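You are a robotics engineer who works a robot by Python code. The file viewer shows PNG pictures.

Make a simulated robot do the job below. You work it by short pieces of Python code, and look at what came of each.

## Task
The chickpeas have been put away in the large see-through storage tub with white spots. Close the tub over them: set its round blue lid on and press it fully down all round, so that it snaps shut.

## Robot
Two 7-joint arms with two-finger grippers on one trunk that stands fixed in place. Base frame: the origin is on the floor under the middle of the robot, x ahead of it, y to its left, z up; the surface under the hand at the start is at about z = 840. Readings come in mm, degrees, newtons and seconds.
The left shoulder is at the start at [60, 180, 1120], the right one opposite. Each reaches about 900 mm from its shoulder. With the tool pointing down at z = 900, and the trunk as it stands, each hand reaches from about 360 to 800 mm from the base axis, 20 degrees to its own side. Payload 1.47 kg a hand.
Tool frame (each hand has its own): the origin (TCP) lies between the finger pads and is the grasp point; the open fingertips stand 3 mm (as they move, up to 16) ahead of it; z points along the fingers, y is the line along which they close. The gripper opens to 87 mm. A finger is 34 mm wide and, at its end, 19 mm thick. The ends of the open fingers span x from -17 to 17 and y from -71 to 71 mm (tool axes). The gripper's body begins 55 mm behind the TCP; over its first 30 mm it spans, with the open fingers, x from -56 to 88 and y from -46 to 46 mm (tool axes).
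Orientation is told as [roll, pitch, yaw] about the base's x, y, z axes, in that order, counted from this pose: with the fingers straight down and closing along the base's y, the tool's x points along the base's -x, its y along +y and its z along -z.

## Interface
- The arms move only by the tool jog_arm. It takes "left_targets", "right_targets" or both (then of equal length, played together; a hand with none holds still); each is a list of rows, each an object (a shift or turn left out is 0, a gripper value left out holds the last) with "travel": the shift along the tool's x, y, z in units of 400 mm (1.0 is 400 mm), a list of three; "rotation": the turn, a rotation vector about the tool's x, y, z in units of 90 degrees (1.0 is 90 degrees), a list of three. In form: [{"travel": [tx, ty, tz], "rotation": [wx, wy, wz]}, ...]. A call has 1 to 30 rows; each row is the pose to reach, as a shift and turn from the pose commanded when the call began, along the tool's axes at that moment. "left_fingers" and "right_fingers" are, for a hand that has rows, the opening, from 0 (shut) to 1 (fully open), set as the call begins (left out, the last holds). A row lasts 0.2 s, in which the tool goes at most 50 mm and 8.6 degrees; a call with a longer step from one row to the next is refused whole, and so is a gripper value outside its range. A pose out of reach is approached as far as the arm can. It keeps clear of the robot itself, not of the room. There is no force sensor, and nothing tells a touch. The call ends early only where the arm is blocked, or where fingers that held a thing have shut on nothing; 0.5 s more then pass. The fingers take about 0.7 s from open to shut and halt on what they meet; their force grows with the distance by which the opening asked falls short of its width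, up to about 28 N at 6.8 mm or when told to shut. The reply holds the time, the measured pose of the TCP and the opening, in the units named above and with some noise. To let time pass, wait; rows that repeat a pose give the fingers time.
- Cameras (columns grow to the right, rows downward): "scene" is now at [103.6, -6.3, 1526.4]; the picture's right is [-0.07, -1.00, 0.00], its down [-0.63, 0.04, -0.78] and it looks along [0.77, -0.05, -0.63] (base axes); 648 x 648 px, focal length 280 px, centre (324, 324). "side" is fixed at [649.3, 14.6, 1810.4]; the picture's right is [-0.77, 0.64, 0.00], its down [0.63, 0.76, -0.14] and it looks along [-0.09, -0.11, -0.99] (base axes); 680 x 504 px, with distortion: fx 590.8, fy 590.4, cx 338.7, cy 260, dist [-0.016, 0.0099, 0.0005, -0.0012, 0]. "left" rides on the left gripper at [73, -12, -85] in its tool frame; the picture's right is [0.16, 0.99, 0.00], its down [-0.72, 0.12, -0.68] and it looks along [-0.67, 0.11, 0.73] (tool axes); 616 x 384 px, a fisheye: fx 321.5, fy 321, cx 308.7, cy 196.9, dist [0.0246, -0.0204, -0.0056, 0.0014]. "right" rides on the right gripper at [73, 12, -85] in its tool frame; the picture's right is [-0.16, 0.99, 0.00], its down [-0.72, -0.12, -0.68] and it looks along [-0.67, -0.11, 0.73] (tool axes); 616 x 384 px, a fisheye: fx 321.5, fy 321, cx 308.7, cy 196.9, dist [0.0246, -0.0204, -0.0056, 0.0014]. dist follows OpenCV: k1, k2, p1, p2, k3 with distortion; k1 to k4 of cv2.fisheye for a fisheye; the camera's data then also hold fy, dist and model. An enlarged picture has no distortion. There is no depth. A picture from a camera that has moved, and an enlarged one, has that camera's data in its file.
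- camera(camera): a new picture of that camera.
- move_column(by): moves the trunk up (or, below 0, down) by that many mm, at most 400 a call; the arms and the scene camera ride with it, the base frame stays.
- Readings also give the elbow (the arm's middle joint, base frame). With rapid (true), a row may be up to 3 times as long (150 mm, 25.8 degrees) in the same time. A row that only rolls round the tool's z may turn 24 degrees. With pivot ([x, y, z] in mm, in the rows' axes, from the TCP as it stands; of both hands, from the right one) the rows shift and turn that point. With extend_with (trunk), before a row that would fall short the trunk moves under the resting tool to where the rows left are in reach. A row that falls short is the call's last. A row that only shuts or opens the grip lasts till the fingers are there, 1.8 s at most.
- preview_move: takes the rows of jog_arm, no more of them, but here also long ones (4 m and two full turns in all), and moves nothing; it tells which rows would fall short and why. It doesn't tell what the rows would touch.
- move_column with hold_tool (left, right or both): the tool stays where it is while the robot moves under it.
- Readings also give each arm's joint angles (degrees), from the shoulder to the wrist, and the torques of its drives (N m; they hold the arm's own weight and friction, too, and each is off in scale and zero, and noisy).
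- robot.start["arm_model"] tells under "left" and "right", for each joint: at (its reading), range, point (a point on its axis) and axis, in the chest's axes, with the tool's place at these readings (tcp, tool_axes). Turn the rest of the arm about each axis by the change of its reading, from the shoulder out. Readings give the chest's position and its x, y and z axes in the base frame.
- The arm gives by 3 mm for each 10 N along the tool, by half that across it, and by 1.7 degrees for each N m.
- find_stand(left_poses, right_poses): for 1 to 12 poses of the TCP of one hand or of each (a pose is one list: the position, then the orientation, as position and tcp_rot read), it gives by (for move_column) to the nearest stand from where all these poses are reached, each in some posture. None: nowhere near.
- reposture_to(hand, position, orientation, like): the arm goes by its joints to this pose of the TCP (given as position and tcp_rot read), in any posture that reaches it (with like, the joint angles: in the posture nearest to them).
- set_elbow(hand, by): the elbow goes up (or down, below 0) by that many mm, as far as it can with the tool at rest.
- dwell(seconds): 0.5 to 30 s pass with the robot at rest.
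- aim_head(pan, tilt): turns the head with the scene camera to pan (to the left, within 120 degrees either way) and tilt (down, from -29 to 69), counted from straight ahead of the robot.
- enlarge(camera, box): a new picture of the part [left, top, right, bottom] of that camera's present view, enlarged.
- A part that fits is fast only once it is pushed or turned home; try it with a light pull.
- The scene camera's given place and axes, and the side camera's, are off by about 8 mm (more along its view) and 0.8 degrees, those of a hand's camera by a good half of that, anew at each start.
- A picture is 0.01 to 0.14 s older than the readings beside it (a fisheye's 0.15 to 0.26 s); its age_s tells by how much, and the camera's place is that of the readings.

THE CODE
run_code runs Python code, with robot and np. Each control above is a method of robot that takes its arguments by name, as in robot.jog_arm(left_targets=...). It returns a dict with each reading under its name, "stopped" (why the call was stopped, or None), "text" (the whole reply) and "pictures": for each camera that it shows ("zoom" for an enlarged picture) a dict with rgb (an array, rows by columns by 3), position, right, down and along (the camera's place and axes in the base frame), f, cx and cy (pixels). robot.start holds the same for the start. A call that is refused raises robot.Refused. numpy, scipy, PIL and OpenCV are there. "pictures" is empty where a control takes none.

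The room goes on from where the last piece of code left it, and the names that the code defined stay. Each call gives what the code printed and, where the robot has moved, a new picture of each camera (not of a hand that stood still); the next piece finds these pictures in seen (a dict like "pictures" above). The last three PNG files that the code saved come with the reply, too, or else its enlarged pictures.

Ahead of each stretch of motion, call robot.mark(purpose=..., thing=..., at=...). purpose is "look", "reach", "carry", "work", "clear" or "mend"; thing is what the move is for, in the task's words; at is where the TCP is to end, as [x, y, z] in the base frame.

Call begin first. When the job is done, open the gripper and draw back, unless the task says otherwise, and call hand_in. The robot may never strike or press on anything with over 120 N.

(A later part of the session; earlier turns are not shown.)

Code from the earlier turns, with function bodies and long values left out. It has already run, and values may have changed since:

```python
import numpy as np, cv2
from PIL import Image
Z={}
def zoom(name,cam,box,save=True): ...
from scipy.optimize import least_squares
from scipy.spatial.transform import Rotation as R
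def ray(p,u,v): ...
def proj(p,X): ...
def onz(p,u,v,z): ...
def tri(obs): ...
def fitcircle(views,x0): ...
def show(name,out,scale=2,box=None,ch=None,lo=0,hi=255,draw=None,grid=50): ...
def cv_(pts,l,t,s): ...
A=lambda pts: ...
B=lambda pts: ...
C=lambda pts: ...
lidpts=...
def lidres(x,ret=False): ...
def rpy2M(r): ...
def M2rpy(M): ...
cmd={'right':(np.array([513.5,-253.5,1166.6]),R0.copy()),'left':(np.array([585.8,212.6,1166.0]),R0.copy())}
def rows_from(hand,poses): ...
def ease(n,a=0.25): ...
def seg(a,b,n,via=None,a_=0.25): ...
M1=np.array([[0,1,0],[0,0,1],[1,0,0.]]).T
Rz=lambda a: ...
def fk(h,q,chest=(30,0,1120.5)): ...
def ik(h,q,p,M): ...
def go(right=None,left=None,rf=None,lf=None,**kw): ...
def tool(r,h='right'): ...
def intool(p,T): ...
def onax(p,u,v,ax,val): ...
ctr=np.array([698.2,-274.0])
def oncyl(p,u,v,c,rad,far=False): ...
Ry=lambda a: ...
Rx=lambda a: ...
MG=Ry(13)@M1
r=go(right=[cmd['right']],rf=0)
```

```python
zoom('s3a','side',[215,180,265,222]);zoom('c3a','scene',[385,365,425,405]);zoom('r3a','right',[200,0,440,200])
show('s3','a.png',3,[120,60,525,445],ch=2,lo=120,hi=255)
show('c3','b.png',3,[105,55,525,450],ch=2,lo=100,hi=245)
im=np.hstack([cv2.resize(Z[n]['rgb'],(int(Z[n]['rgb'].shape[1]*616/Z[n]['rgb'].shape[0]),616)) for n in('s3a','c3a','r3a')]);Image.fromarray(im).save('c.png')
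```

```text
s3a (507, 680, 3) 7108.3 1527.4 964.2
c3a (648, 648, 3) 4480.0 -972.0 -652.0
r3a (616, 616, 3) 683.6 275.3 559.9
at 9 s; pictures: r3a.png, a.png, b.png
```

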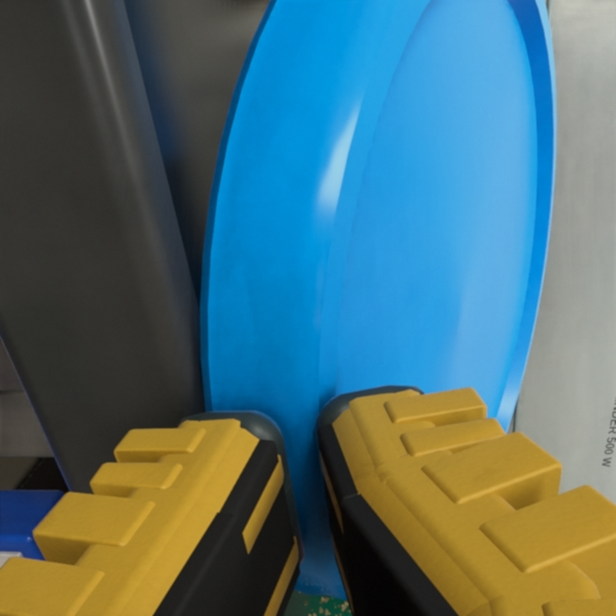

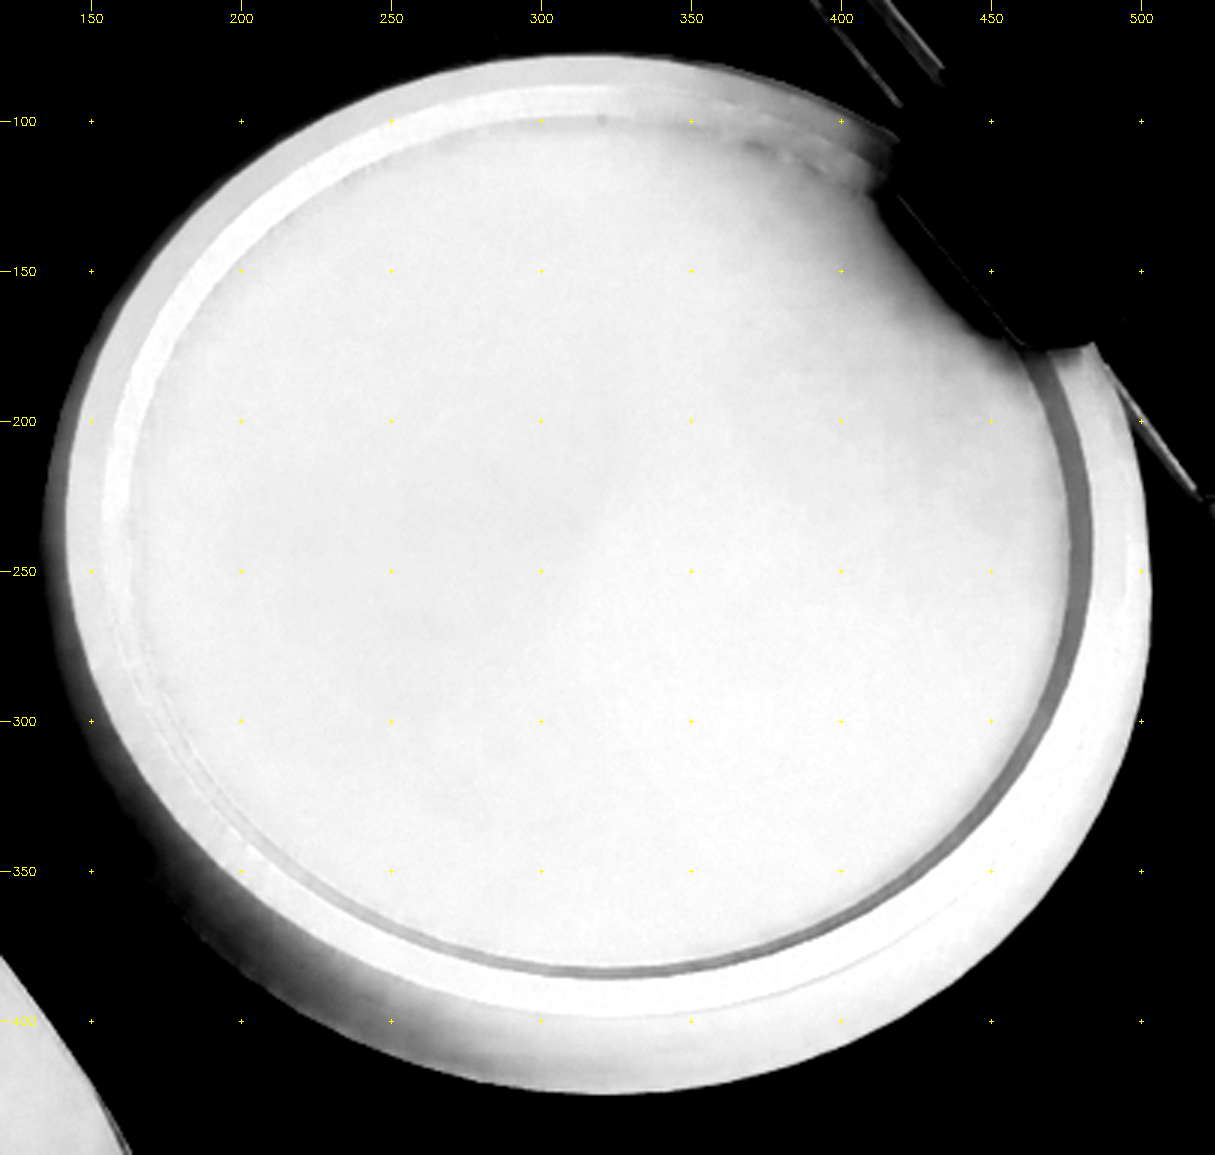

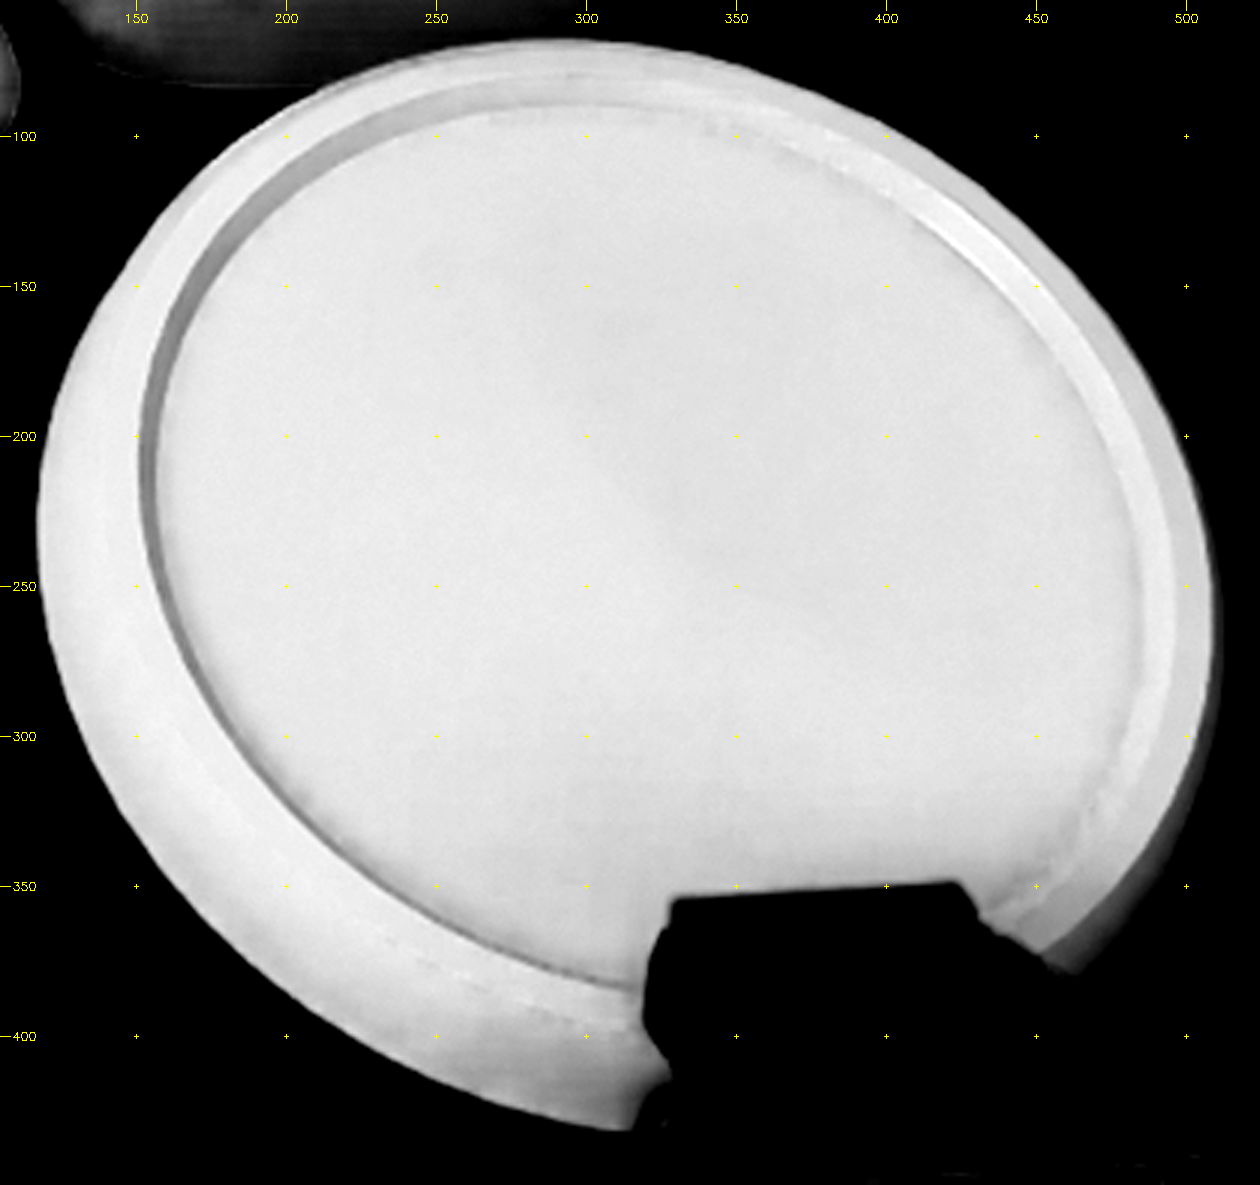

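View /workdir/runs/start0/c.png

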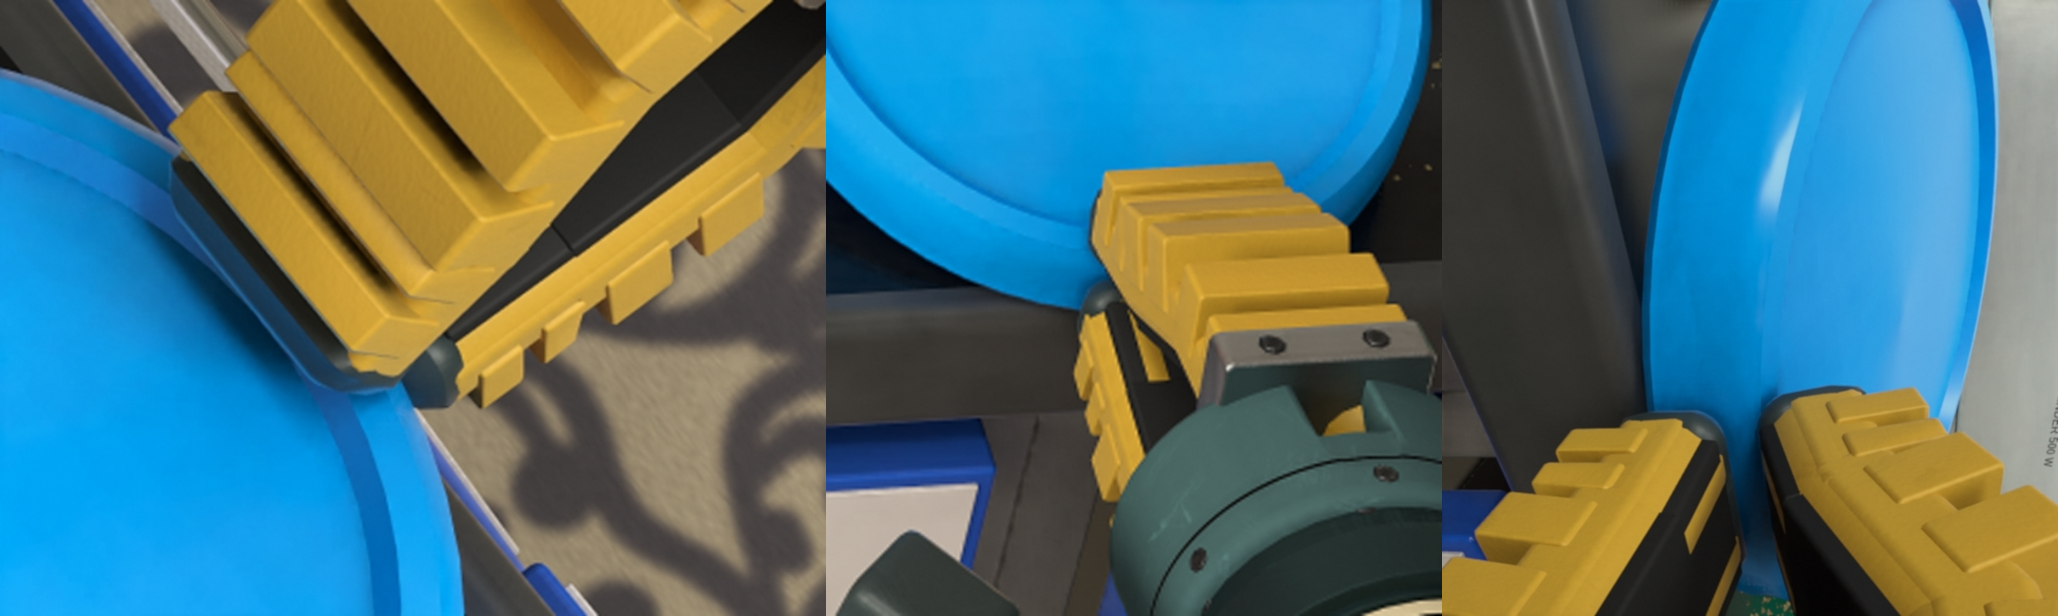

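```python
# camera offsets relative to the side camera (from the lid at rest)
OFF={'side':np.zeros(3),'scene':np.array([0.2,-12.86,0])}
PROF={'topout':(66.0,20.0),'topin':(61.8,20.0),'floor':(58.8,17.7),'bot':(70.25,0.5)}
def fitlid(data,x0):
    def res(x):
        Rm=R.from_euler('xy',x[3:5],degrees=True).as_matrix();out=[]
        for n,off,dd in data:
            for k,pts in dd.items():
                for u,v in pts:
                    o,d=ray(Z[n],u,v);o=Rm.T@(o-off-x[:3]);d=Rm.T@d;P=o+d*(PROF[k][1]-o[2])/d[2];out.append(np.hypot(*P[:2])-PROF[k][0])
        return out
    s=least_squares(res,x0);return s.x,np.std(s.fun)
A=lambda p:cv_(p,120,60,3);B=lambda p:cv_(p,105,55,3)
d=[('s3',OFF['side'],{'topout':A([(66,520),(600,54),(1127,560),(610,1017),(243,888),(241,172),(925,918)]),'topin':A([(103,520),(1092,550),(610,979),(600,85)]),'bot':A([(1152,600),(610,1094),(990,945)])}),
('c3',OFF['scene'],{'topout':B([(560,39),(1213,640),(886,125),(1037,238),(1120,866)]),'topin':B([(139,470),(1176,630),(570,75),(620,992),(286,808)]),'bot':B([(37,530),(137,838),(437,1078),(620,1130)])})]
print(fitlid(d,[700,-283,860,0,-15]))
print('rest',fitlid([('side_lid',OFF['side'],{k:v['side_lid'] for k,v in lidpts.items()}),('scene_lid',OFF['scene'],{k:v['scene_lid'] for k,v in lidpts.items()})],[700,-283,840,0,0]))
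def force(h,r,tau0):
    P,M,pts,axs=fk(h,r[h+'_joint angles']);J=np.cross(axs,(P-pts)/1000)
    w=np.array([1,1,1,1,3,3,3.])
    F=np.linalg.lstsq(J*w[:,None],-(np.array(r[h+'_joint torques'])-tau0)*w,rcond=None)[0];return F
print('force on hand',force('right',r,np.array([-5.46,-12.38,9.0,5.1,-0.92,0.26,0.13])))
```

```text
(array([ 700.49, -280.41,  861.18,   -0.84,  -18.43]), np.float64(0.511155842495464))
rest (array([ 697.99, -283.39,  840.3 ,   -0.55,   -0.55]), np.float64(0.5071158159640348))
force on hand [-5.37 -0.85 14.25]
at 9 s; pictures: none, as the robot has not moved
```

```python
def camtool(p):
    # picture with the nominal camera pose in the tool frame
    q=dict(p);q['position']=np.array([73.,12,-85])
    a=np.array([-0.6725,-0.107,0.7323]);rr=np.array([-0.1575,0.9875,0]);q['along']=a/np.linalg.norm(a);q['right']=rr/np.linalg.norm(rr);q['down']=np.cross(q['along'],q['right']);return q
for n,F in dict(r1=dict(lo=[(143,271),(80,368),(20,583)],up=[(381,238),(443,315),(531,518)]),
  r2=dict(lo=[(107,259),(55,352),(14,556)],up=[(424,215),(473,296),(538,492)]),
  r3=dict(lo=[(233,252),(172,352),(68,546)],up=[(298,232),(331,331),(462,510)])).items():
    for k,pts in F.items():
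        P=np.array([onax(camtool(Z[n]),u,v,0,14.3) for u,v in pts])[:,1:]-[5.6,3.5]
        D=P[:-1]-P[1:]
        print(n,k,P.round(1).tolist(),'len',np.linalg.norm(D,axis=1),'ang',np.degrees(np.arctan2(D[:,0],D[:,1])))
print('lower pad end',onz(Z['s3a'],368,277,853),'upper cap front',[onz(Z['s3a'],u/1.215,v/1.215,867) for u,v in[(174,207),(318,382)]])
```

```text
r1 lo [[-12.5, 3.7], [-17.8, -11.9], [-19.6, -38.2]] len [16.42 26.38] ang [18.57  4.06]
r1 up [[13.0, 3.8], [17.2, -10.8], [19.8, -37.0]] len [15.2  26.35] ang [-16.15  -5.51]
r2 lo [[-17.8, 4.6], [-21.7, -11.6], [-21.4, -38.4]] len [16.66 26.77] ang [13.5  -0.63]
r2 up [[18.4, 4.7], [20.9, -11.1], [21.2, -37.4]] len [16.05 26.27] ang [-9.03 -0.69]
r3 lo [[-3.1, 2.5], [-9.3, -14.0], [-16.9, -37.9]] len [17.64 25.06] ang [20.43 17.63]
r3 up [[4.3, 4.8], [6.6, -13.8], [15.1, -38.4]] len [18.77 26.  ] ang [ -7.2  -19.06]
lower pad end [ 623.96 -268.06  853.  ] upper cap front [array([ 638.8 , -295.12,  867.  ]), array([ 638.7 , -269.01,  867.  ])]
at 9 s; pictures: none, as the robot has not moved
```

```python
robot.mark(purpose='mend',thing='round blue lid',at=[668,-277,884])
piv=np.array([635.5,-278.3,840.5]);p0,M0=cmd['right']
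ps=[(piv+Ry(a)@(p0-piv),Ry(a)@M0) for a in (2,6,10,14,16.5)]
p1,Ma=ps[-1]
MD=Ry(40)@M1
ps+=seg((p1,Ma),([668,-277,886],MD),9,via=[p1+[-6,0,30],p1+[0,0,42]],a_=0.35)
for p,M in ps: print(p,M2rpy(M))
r=go(right=ps)
zoom('r4','right',[170,0,470,260]);zoom('s4','side',[140,165,270,285]);zoom('c4','scene',[365,335,440,410])
```

```text
[ 625.04 -278.3   853.37] [ 75.   0. -90.]
[ 625.97 -278.3   854.07] [ 71.   0. -90.]
[ 626.94 -278.3   854.7 ] [ 67.   0. -90.]
[ 627.95 -278.3   855.27] [ 63.   0. -90.]
[ 628.6  -278.3   855.58] [ 60.5   0.  -90. ]
[ 628.14 -278.3   857.98] [ 60.22   0.   -90.  ]
[ 627.1 -278.3  864.7] [ 59.36   0.   -90.  ]
[ 626.66 -278.28  874.24] [ 57.94   0.   -90.  ]
[ 628.85 -278.21  883.22] [ 56.15   0.   -90.  ]
[ 634.69 -278.04  888.64] [ 54.35   0.   -90.  ]
[ 644.82 -277.74  890.35] [ 52.56   0.   -90.  ]
[ 656.34 -277.38  888.94] [ 51.14   0.   -90.  ]
[ 664.87 -277.1   886.89] [ 50.28   0.   -90.  ]
[ 668. -277.  886.] [ 50.   0. -90.]
clock: 12.0
left_position: [585.4, 213.2, 1166.2]
left_tcp_rot: [-0.1, -0.1, 0.0]
left_gripper_width: 87.0
left_joint angles: [-5.4, 27.0, 0.2, 81.9, -20.8, 74.2, 11.8]
left_joint torques: [-5.51, -16.97, 4.47, -7.5, -0.05, 0.13, -0.12]
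left_elbow: [256.7, 267.3, 1414.9]
right_position: [667.8, -277.3, 886.4]
right_tcp_rot: [50.0, 0.0, -90.2]
right_gripper_width: 0.3
right_joint angles: [60.0, 74.3, 64.3, 105.5, 35.6, -47.0, -19.3]
right_joint torques: [-6.93, -16.28, 10.31, 0.73, -0.94, 0.51, 0.12]
right_elbow: [268.6, -482.9, 1101.6]
right joints allow a turn about the tool's z of: [230.0, -360.0]
trunk travel left (down, up): [-120.0, 110.0]
chest position: [30.1, -0.4, 1121.0]
chest axes: [[1.0, 0.0, 0.0], [0.0, 1.0, 0.0], [0.0, 0.0, 1.0]]
head pan, tilt: [-3.9, 39.1]
r4 (616, 616, 3) 528.1 280.1 455.9
s4 (507, 680, 3) 2489.6 903.7 401.4
c4 (648, 648, 3) 2419.2 -354.2 -95.0
at 12 s; pictures: scene, right, side, r4.png, s4.png, c4.png
```

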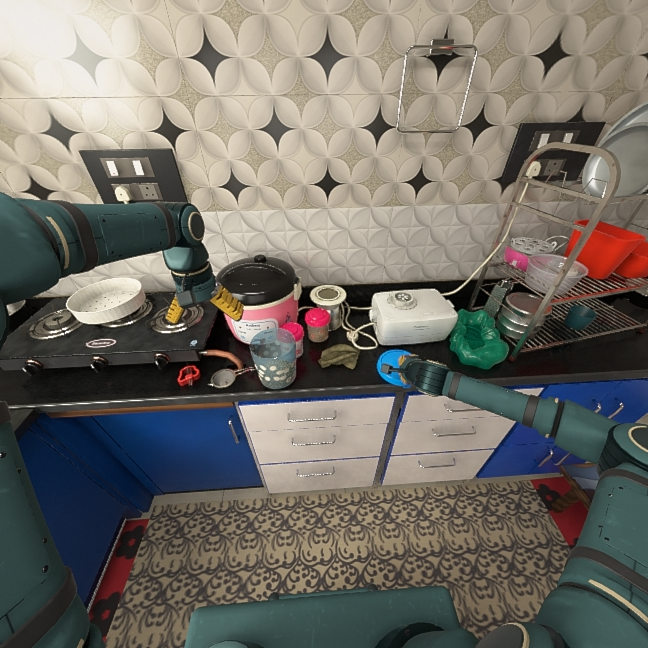

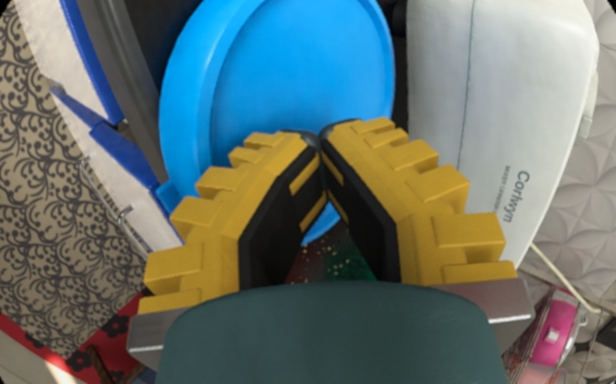

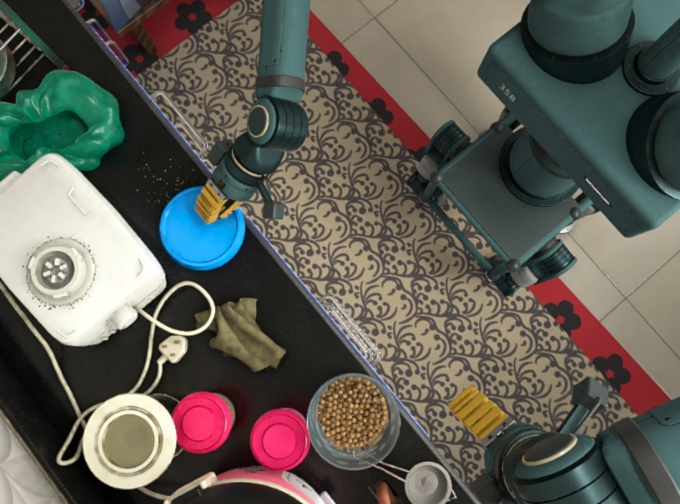

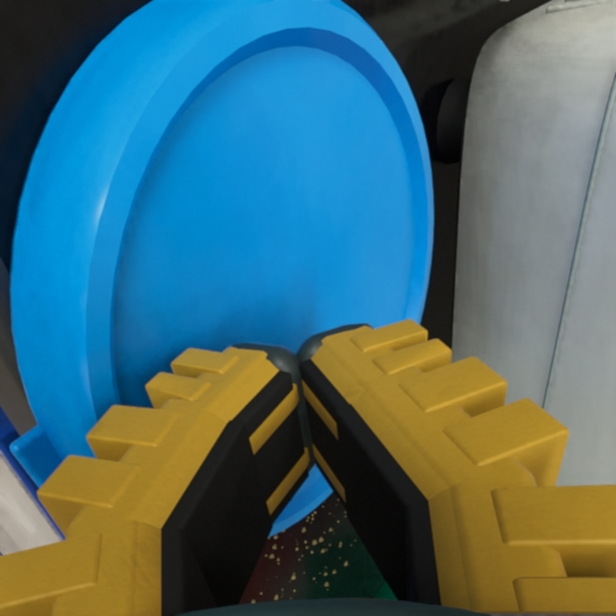

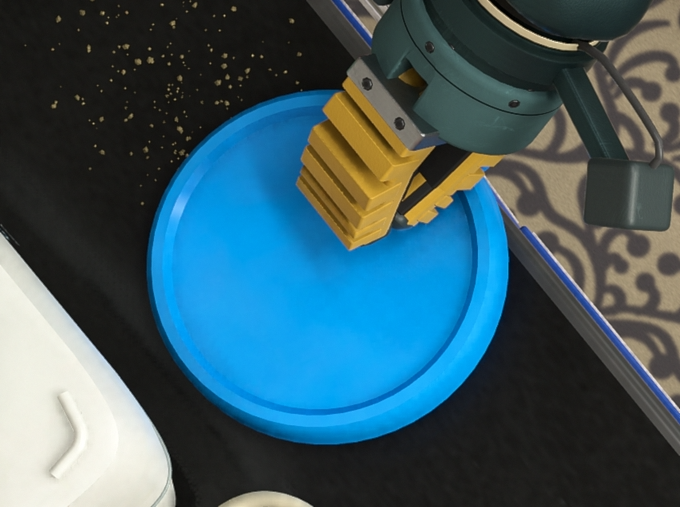

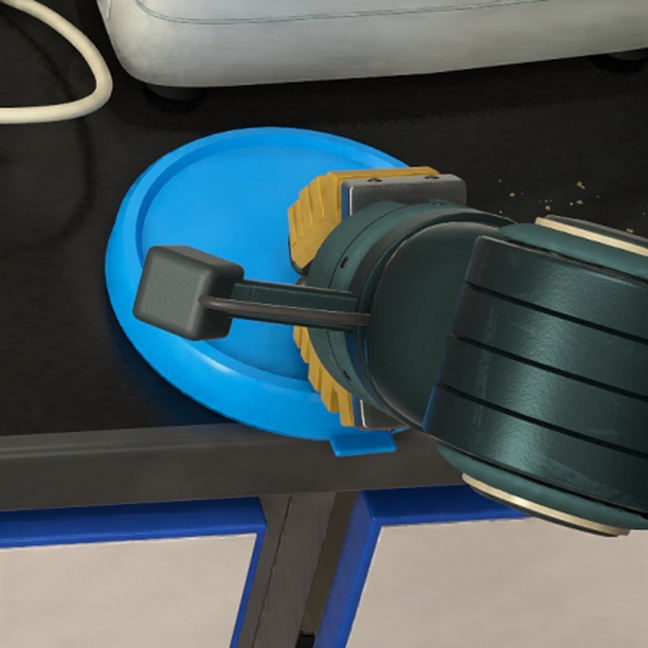

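```python
tau0=np.array(r['right_joint torques'])
robot.mark(purpose='work',thing='round blue lid',at=[651,-276,876])
r=go(right=[([671,-276.3,881],MD),([672.5,-276,877.5],MD),([673,-276,876],MD)])
print('force',force('right',r,tau0))
zoom('r5','right',[150,90,400,300])
```

```text
clock: 12.9
left_position: [584.2, 211.7, 1166.8]
left_tcp_rot: [-0.1, -0.2, 0.0]
left_gripper_width: 87.0
left_joint angles: [-5.4, 27.0, 0.2, 81.9, -20.9, 74.2, 11.8]
left_joint torques: [-5.44, -16.8, 4.4, -7.23, -0.03, 0.08, -0.13]
left_elbow: [256.7, 267.3, 1414.9]
right_position: [671.0, -276.8, 884.2]
right_tcp_rot: [50.2, -0.2, -90.3]
right_gripper_width: 0.3
right_joint angles: [59.4, 74.7, 63.9, 104.5, 35.3, -46.6, -19.4]
right_joint torques: [-7.11, -10.91, 3.66, 0.5, 0.32, 0.54, 0.1]
right_elbow: [267.7, -480.5, 1095.3]
right joints allow a turn about the tool's z of: [230.0, -360.0]
trunk travel left (down, up): [-120.0, 110.0]
chest position: [27.7, -0.2, 1120.9]
chest axes: [[1.0, 0.0, 0.0019], [0.0, 1.0, -0.0003], [-0.0019, 0.0003, 1.0]]
head pan, tilt: [-3.9, 39.1]
force [-5.99 -3.03 15.35]
r5 (616, 616, 3) 717.0 399.3 313.1
at 13 s; pictures: scene, side, r5.png
```

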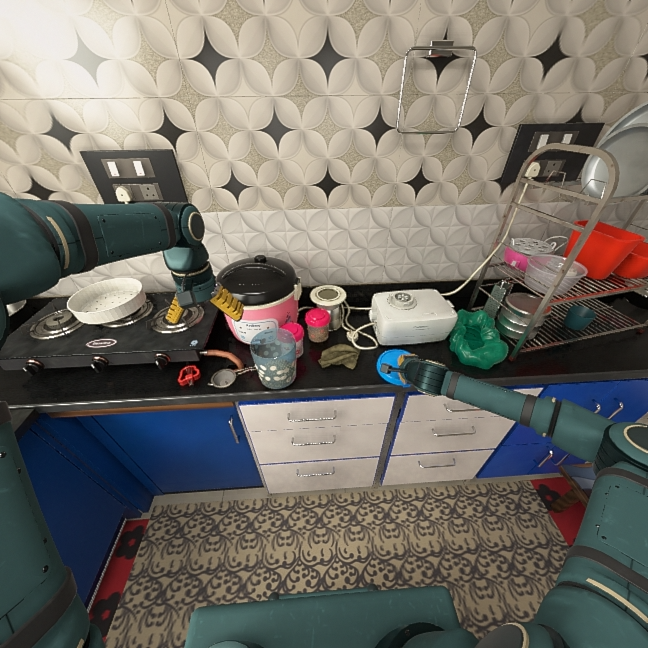

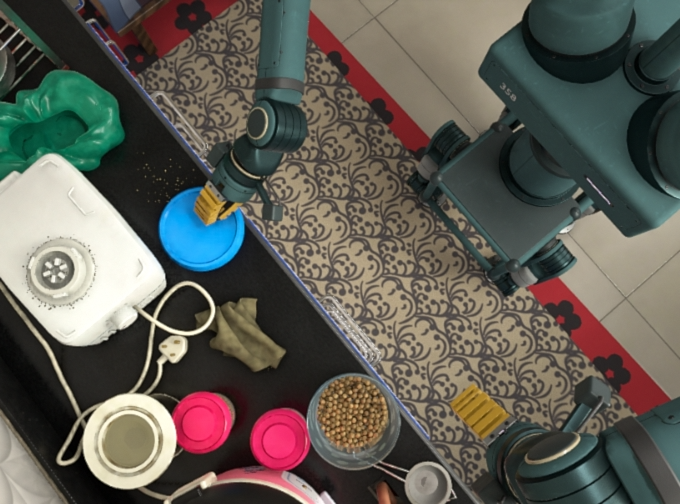

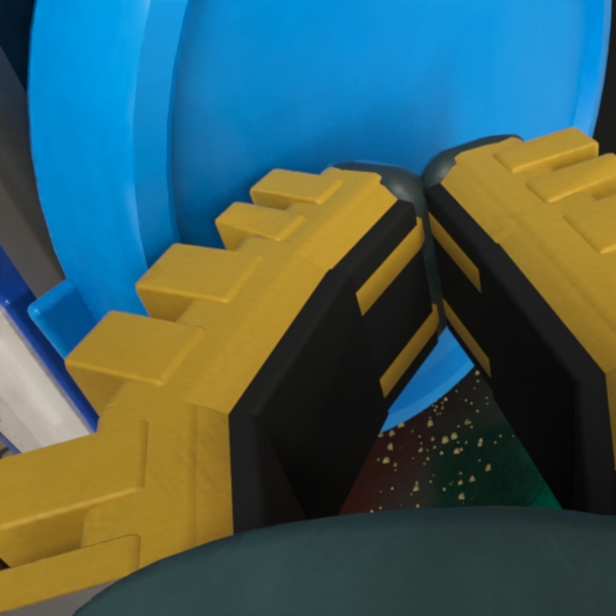

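```python
Tn=tool(r)
for nm,(u,v) in dict(rib1f=(275,170),rib1b=(250,187),rib2f=(234,203),rib2b=(215,220),rib3f=(178,243),rib3b=(137,287),rib4f=(113,311),rib4b=(67,360),pad=(413,205)).items():
    P=onax(camtool(Z['r5']),u,v,0,17 if nm!='pad' else 14.3)-[0,5.6,3.5];print(nm,P,Tn[0]+Tn[1]@P)
from scipy.spatial import ConvexHull
LP=[(68.5,0),(70.2,2.3),(67.5,18),(66,19.8)]
ang=np.linspace(0,2*np.pi,120,endpoint=False)
def circ(rad,z): return np.stack([rad*np.cos(ang),rad*np.sin(ang),np.full_like(ang,z)],1)
LM=np.vstack([circ(*a) for a in LP])
def lidedge(p):
    im=p['rgb'].astype(float);m=((im[...,2]-im[...,0]>70)&(im[...,1]-im[...,0]>45)&(im[...,1]>0.5*im[...,2])).astype(np.uint8)
    m=cv2.morphologyEx(m,cv2.MORPH_OPEN,np.ones((5,5)))
    c=max(cv2.findContours(m,cv2.RETR_EXTERNAL,cv2.CHAIN_APPROX_NONE)[0],key=cv2.contourArea)[:,0].astype(float)
    h,w=m.shape;return c[(c[:,0]>1)&(c[:,1]>1)&(c[:,0]<w-2)&(c[:,1]<h-2)][::3]
def silres(p,E,x,off):
    Rm=R.from_euler('xy',x[3:5],degrees=True).as_matrix()
    eq=ConvexHull(proj(p,LM@Rm.T+x[:3]+off)).equations
    return ((E@eq[:,:2].T+eq[:,2]).max(1)+0.3)*np.linalg.norm(x[:3]-p['position'])/p['f']
def fitsil(views,x0,free=(0,1,2,3,4)):
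    x0=np.array(x0,float);free=list(free);Es=[lidedge(Z[n]) for n,_ in views]
    def res(y):
        x=x0.copy();x[free]=y;return np.concatenate([silres(Z[n],E,x,off) for (n,off),E in zip(views,Es)])
    y=x0[free]
    for fs in (4,1,0.3): s=least_squares(res,y,loss='cauchy',f_scale=fs,diff_step=None);y=s.x
    x=x0.copy();x[free]=y;return x,round(float(np.median(abs(s.fun))),2),round(float(np.mean(abs(s.fun)<0.7)),2)
O=np.zeros(3)
print('rest',fitsil([('side_lid',O)],[700,-283,840,0,0],(0,1)),fitsil([('scene_lid',O)],[700,-293,840,0,0],(0,1)))
zoom('s5','side',[140,165,270,285]);print(fitsil([('s4',O)],[700,-283,840,0,0],(0,1)),fitsil([('s5',O)],[700,-283,840,0,0],(0,1)))
```

```text
rib1f [ 17.   -22.13   8.57] [ 663.51 -259.84  861.65]
rib1b [ 17.   -25.54   4.6 ] [ 658.27 -259.81  861.57]
rib2f [ 17.   -27.4    0.74] [ 654.12 -259.79  862.62]
rib2b [ 17.   -29.59  -3.09] [ 649.77 -259.76  863.38]
rib3f [ 17.   -34.14  -7.63] [ 643.37 -259.73  862.79]
rib3b [ 17.   -37.75 -16.46] [ 634.27 -259.67  865.67]
rib4f [ 17.   -39.78 -20.81] [ 629.64 -259.64  866.9 ]
rib4b [ 17.   -43.14 -28.95] [ 621.23 -259.59  869.53]
pad [14.3  -0.93 -1.98] [ 668.96 -262.49  884.7 ]
rest (array([ 697.8 , -283.16,  840.  ,    0.  ,    0.  ]), 0.42, 0.83) (array([ 696.13, -294.41,  840.  ,    0.  ,    0.  ]), 1.74, 0.38)
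s5 (507, 680, 3) 2489.6 903.7 401.4
(array([ 701.45, -278.97,  840.  ,    0.  ,    0.  ]), 0.53, 0.62) (array([ 703.08, -278.47,  840.  ,    0.  ,    0.  ]), 0.52, 0.68)
at 13 s; pictures: s5.png
```

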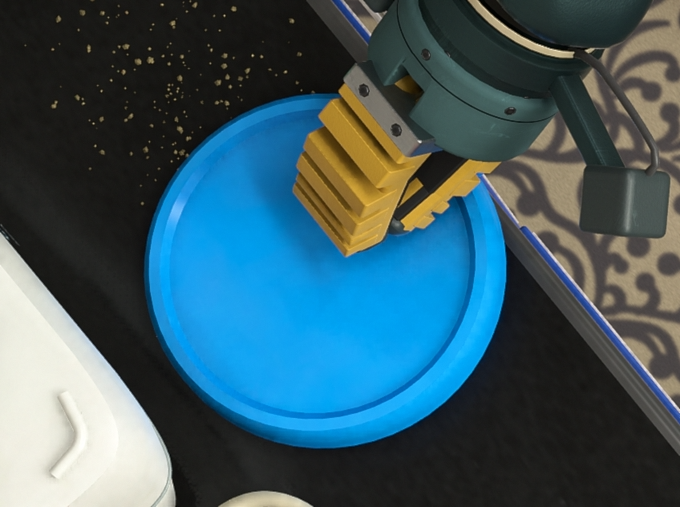

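```python
MD2=Ry(48)@M1
robot.mark(purpose='work',thing='round blue lid',at=[669,-275,879])
ps=[([672,-276,886],Ry(41)@M1),([678,-275.5,889],Ry(44)@M1),([688,-275,888],Ry(47)@M1),([692,-274.7,883],MD2),([692,-274.7,878.5],MD2)]
ps+=seg(ps[-1],([669,-274.7,878.5],MD2),6,a_=0.35)
r=go(right=ps)
zoom('s6','side',[150,155,280,275]);zoom('r6','right',[90,0,440,300]);print(fitsil([('s6',O)],[682,-279,840,0,0],(0,1)))
```

```text
clock: 15.4
left_position: [585.6, 214.5, 1166.2]
left_tcp_rot: [-0.1, -0.1, 0.0]
left_gripper_width: 87.0
left_joint angles: [-5.4, 26.9, 0.2, 81.7, -20.8, 74.4, 11.8]
left_joint torques: [-5.58, -17.17, 4.35, -7.14, -0.03, 0.08, -0.1]
left_elbow: [260.1, 265.8, 1415.2]
right_position: [670.5, -272.8, 884.0]
right_tcp_rot: [42.4, -0.1, -90.1]
right_gripper_width: 0.3
right_joint angles: [55.6, 70.5, 61.7, 102.0, 49.2, -46.9, -24.9]
right_joint torques: [-4.04, -13.56, 4.68, 1.01, 0.41, -0.6, 0.15]
right_elbow: [281.0, -468.2, 1128.8]
right joints allow a turn about the tool's z of: [240.0, -360.0]
trunk travel left (down, up): [-120.0, 110.0]
chest position: [29.5, 0.3, 1121.0]
chest axes: [[1.0, 0.0, 0.0005], [0.0, 1.0, -0.0003], [-0.0005, 0.0003, 1.0]]
head pan, tilt: [-3.9, 39.1]
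s6 (507, 680, 3) 2489.6 861.4 443.3
r6 (616, 616, 3) 422.4 405.4 407.2
(array([ 683.92, -276.07,  840.  ,    0.  ,    0.  ]), 0.67, 0.52)
at 15 s; pictures: scene, right, side, s6.png, r6.png
```

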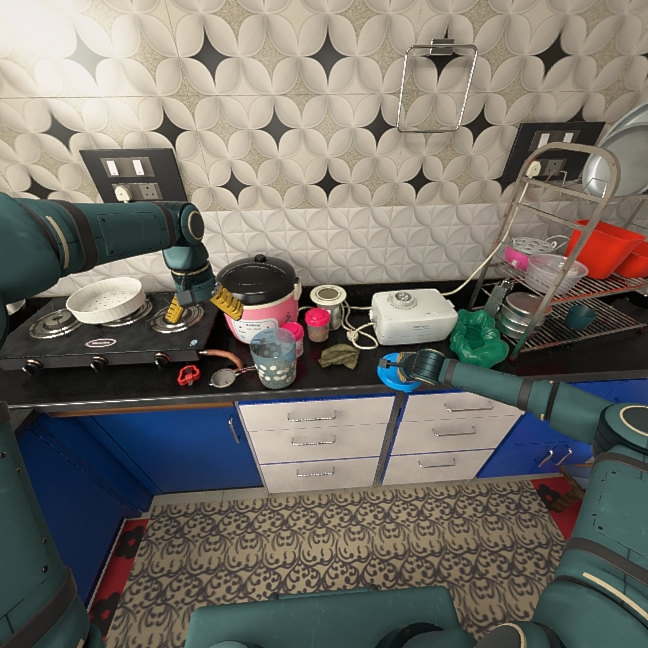

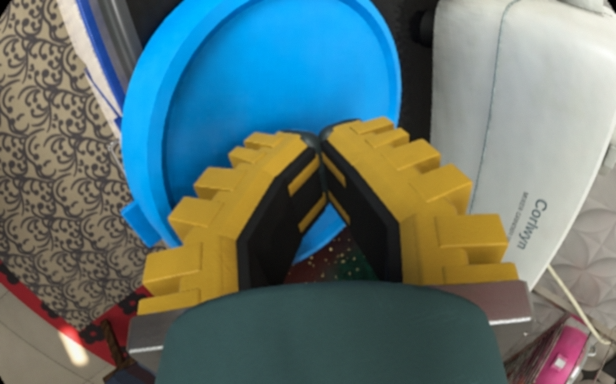

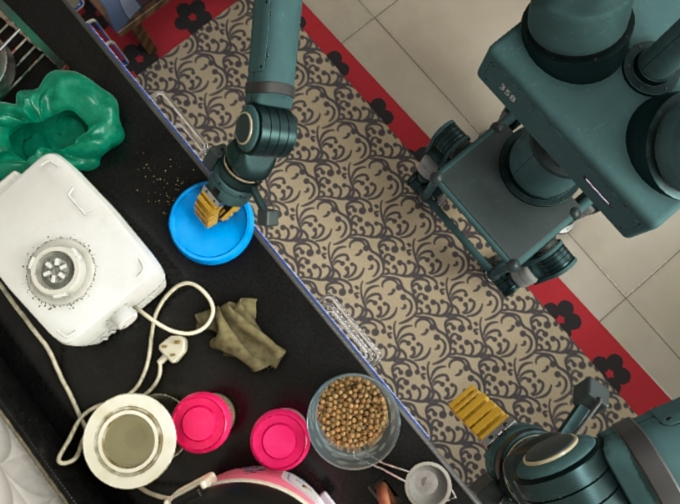

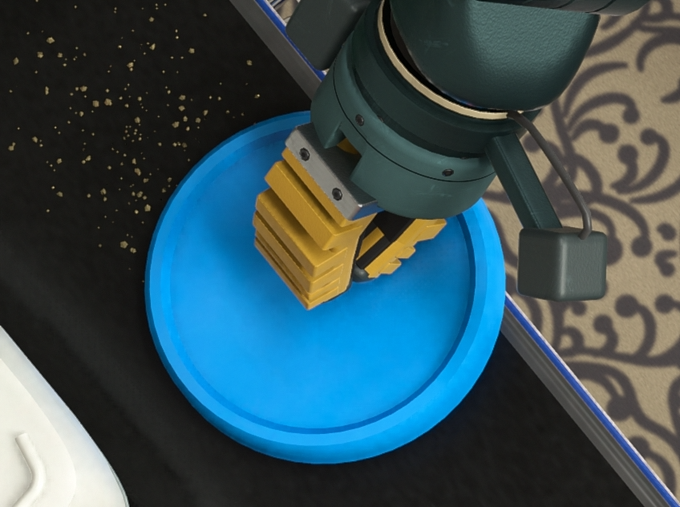

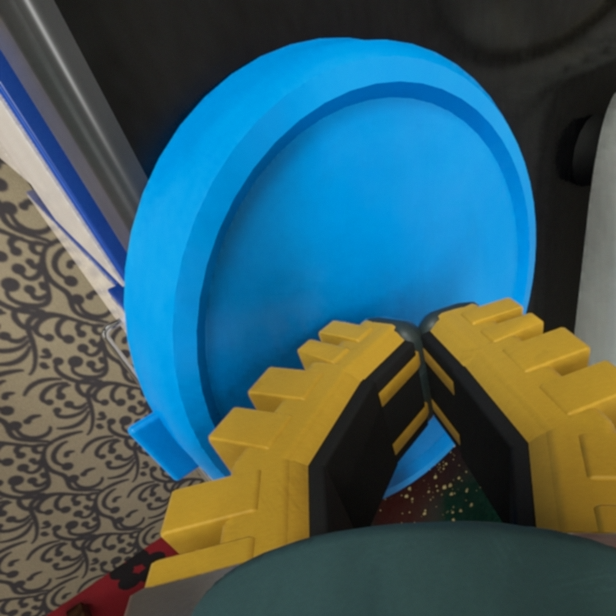

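```python
robot.mark(purpose='reach',thing='round blue lid',at=[613.5,-272,851.5])
ps=seg(cmd['right'],([581,-272,878],Ry(12)@M1),10,via=[[674,-274,922],[590,-273,922]],a_=0.3)
for p,M in ps: print(p,M2rpy(M))
r=go(right=ps)
zoom('s7','side',[150,155,280,275]);L=fitsil([('s7',O)],[684,-276,840,0,0],(0,1));print(L)
cx,cy=L[0][:2]
assert abs(cx-684)<3 and abs(cy+276)<4
G=np.array([cx-70.5,cy+4,851.5])
ps=[([580,G[1],873],Ry(10)@M1),([580,G[1],863],Ry(6)@M1),([583,G[1],855],Ry(2.5)@M1),([590,G[1],852],Ry(.5)@M1),(G-[14,0,0],M1),(G-[6,0,0],M1),(G-[1.5,0,0],M1),(G,M1)]
r=go(right=ps,rf=33/87)
zoom('r8','right',[235,70,425,260]);zoom('s8','side',[210,160,285,217]);print(Z['r8']['position'])
```

```text
[ 669.21 -274.65  881.53] [ 42.86   0.   -90.  ]
[ 668.15 -274.49  889.74] [ 45.43   0.   -90.  ]
[ 661.57 -274.21  900.47] [ 49.71   0.   -90.  ]
[ 647.77 -273.85  908.44] [ 54.86   0.   -90.  ]
[ 630.25 -273.46  911.06] [ 60.   0. -90.]
[ 611.87 -273.06  908.33] [ 65.14   0.   -90.  ]
[ 595.5  -272.64  900.23] [ 70.29   0.   -90.  ]
[ 585.47 -272.29  889.37] [ 74.57   0.   -90.  ]
[ 581.77 -272.07  881.07] [ 77.14   0.   -90.  ]
[ 581. -272.  878.] [ 78.   0. -90.]
clock: 17.8
left_position: [586.0, 214.2, 1166.1]
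left_tcp_rot: [-0.1, -0.1, 0.0]
left_gripper_width: 87.0
left_joint angles: [-4.9, 27.0, 0.8, 81.8, -21.1, 74.3, 12.0]
left_joint torques: [-5.57, -17.06, 4.28, -7.23, -0.03, 0.12, -0.1]
left_elbow: [259.4, 269.2, 1418.8]
right_position: [581.5, -272.2, 877.0]
right_tcp_rot: [78.0, -0.1, -89.9]
right_gripper_width: 0.3
right_joint angles: [81.9, 93.8, 64.6, 123.2, -19.4, -48.1, -5.4]
right_joint torques: [-5.54, -12.17, 9.18, 4.92, -1.03, 0.21, 0.14]
right_elbow: [144.8, -496.2, 964.5]
right joints allow a turn about the tool's z of: [210.0, -340.0]
trunk travel left (down, up): [-120.0, 110.0]
chest position: [29.3, 0.1, 1121.6]
chest axes: [[1.0, 0.0, 0.0001], [0.0, 1.0, 0.0], [-0.0001, 0.0, 1.0]]
head pan, tilt: [-3.9, 39.1]
s7 (507, 680, 3) 2489.6 861.4 443.3
(array([ 683.09, -277.3 ,  840.  ,    0.  ,    0.  ]), 0.39, 0.78)
clock: 19.9
left_position: [586.1, 214.2, 1166.0]
left_tcp_rot: [-0.1, -0.1, 0.0]
left_gripper_width: 87.0
left_joint angles: [-4.9, 27.0, 0.8, 81.8, -21.1, 74.4, 12.0]
left_joint torques: [-5.55, -17.0, 4.35, -7.51, -0.01, 0.14, -0.11]
left_elbow: [256.9, 268.7, 1415.3]
right_position: [612.7, -272.0, 851.8]
right_tcp_rot: [89.9, -0.1, -90.0]
right_gripper_width: 34.4
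right_joint angles: [80.6, 102.8, 63.4, 111.1, -45.9, -41.4, 9.6]
right_joint torques: [-4.82, -11.65, 8.74, 5.66, -1.01, -0.02, 0.18]
right_elbow: [150.7, -465.5, 915.4]
right joints allow a turn about the tool's z of: [180.0, -320.0]
trunk travel left (down, up): [-120.0, 110.0]
chest position: [29.4, 0.1, 1121.4]
chest axes: [[1.0, 0.0, 0.0001], [0.0, 1.0, 0.0], [-0.0001, 0.0, 1.0]]
head pan, tilt: [-3.9, 39.1]
r8 (616, 616, 3) 957.5 234.7 416.7
s8 (507, 680, 3) 5237.7 1148.6 888.2
[ 528.4 -199.1  861.7]
at 20 s; pictures: scene, right, side, s7.png, r8.png, s8.png
```

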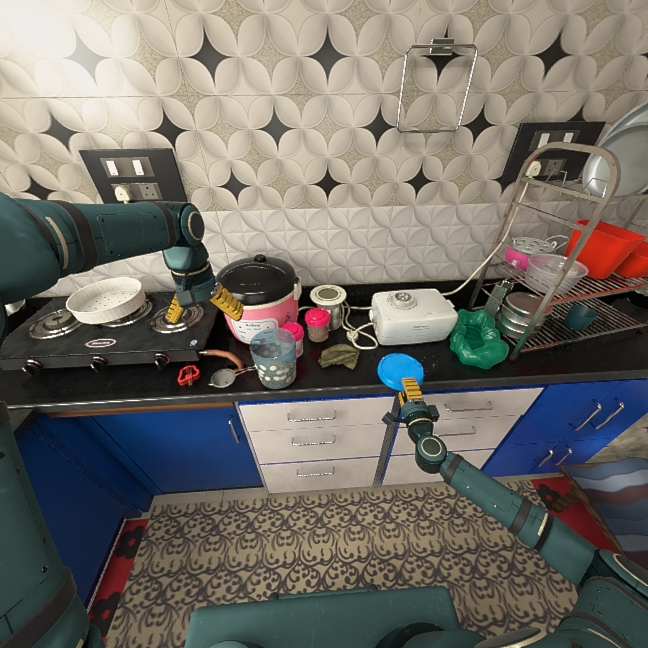

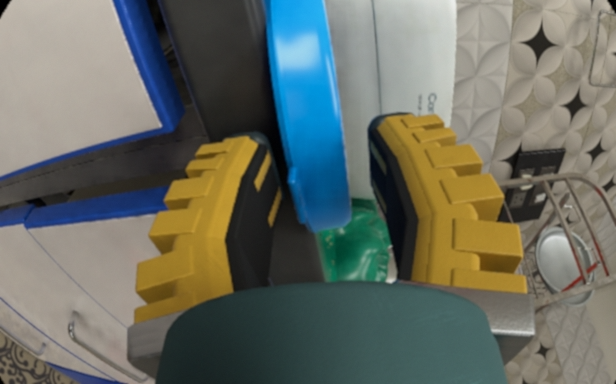

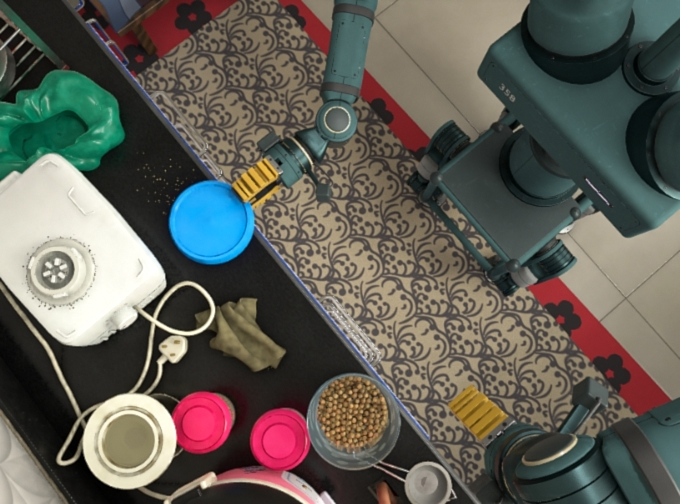

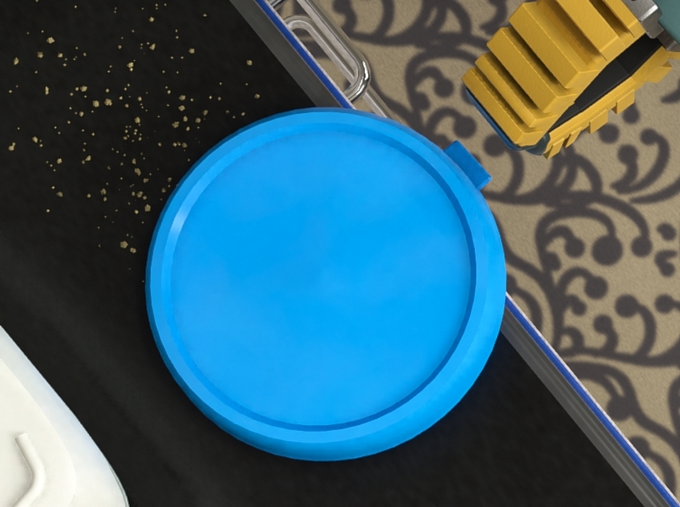

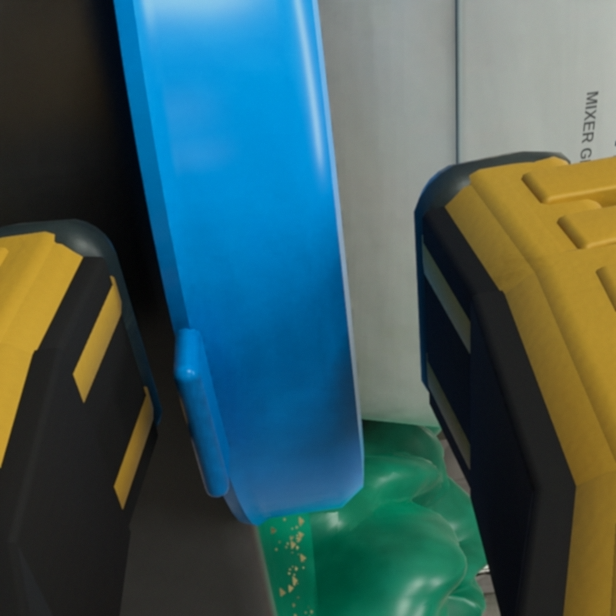

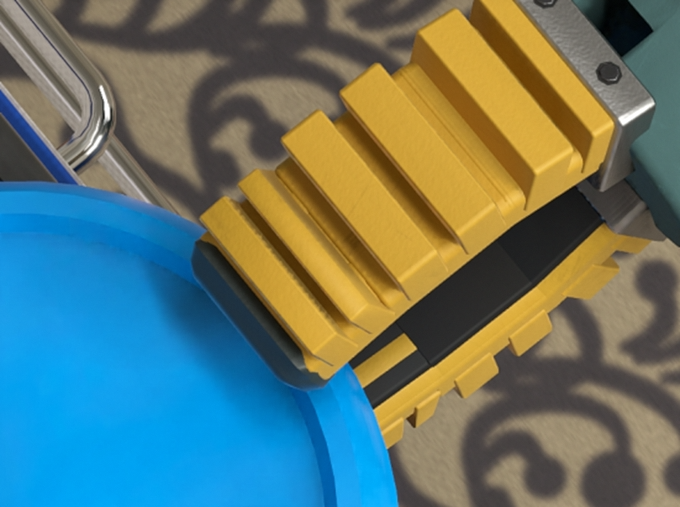

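```python
P=[onz(Z['s8'],u,v,877) for u,v in [(193,270),(283,381)]];print('upper cap front',P)
assert 53<cx-P[0][0]<58
r=go(right=[cmd['right']]*2,rf=13/87)
zoom('r9','right',[235,70,425,260]);zoom('s9','side',[150,155,280,275]);zoom('c9','scene',[365,335,440,410]);print(Z['r9']['position'])
print(fitsil([('s9',O)],[684,-276,840,0,0],(0,1)))
```

```text
upper cap front [array([ 625.97, -289.29,  877.  ]), array([ 626.1 , -262.41,  877.  ])]
clock: 21.3
left_position: [586.1, 214.2, 1166.0]
left_tcp_rot: [-0.1, -0.1, 0.0]
left_gripper_width: 87.0
left_joint angles: [-4.9, 27.0, 0.8, 81.8, -21.1, 74.4, 12.0]
left_joint torques: [-5.49, -17.15, 4.43, -7.3, -0.02, 0.14, -0.11]
left_elbow: [256.9, 268.7, 1415.3]
right_position: [611.9, -272.4, 852.0]
right_tcp_rot: [89.9, -0.1, -90.0]
right_gripper_width: 17.0
right_joint angles: [80.7, 102.8, 63.4, 111.0, -45.9, -41.3, 9.7]
right_joint torques: [-5.47, -11.15, 8.66, 5.91, -1.01, -0.12, 0.12]
right_elbow: [150.7, -465.5, 915.4]
right joints allow a turn about the tool's z of: [180.0, -320.0]
trunk travel left (down, up): [-120.0, 110.0]
chest position: [29.4, 0.1, 1121.4]
chest axes: [[1.0, 0.0, 0.0], [0.0, 1.0, 0.0], [0.0, 0.0, 1.0]]
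head pan, tilt: [-3.9, 39.1]
r9 (616, 616, 3) 957.5 234.7 416.7
s9 (507, 680, 3) 2489.6 861.4 443.3
c9 (648, 648, 3) 2419.2 -354.2 -95.0
[ 528.3 -199.7  862.6]
(array([ 683.92, -277.56,  840.  ,    0.  ,    0.  ]), 0.43, 0.72)
at 21 s; pictures: scene, right, side, r9.png, s9.png, c9.png
```

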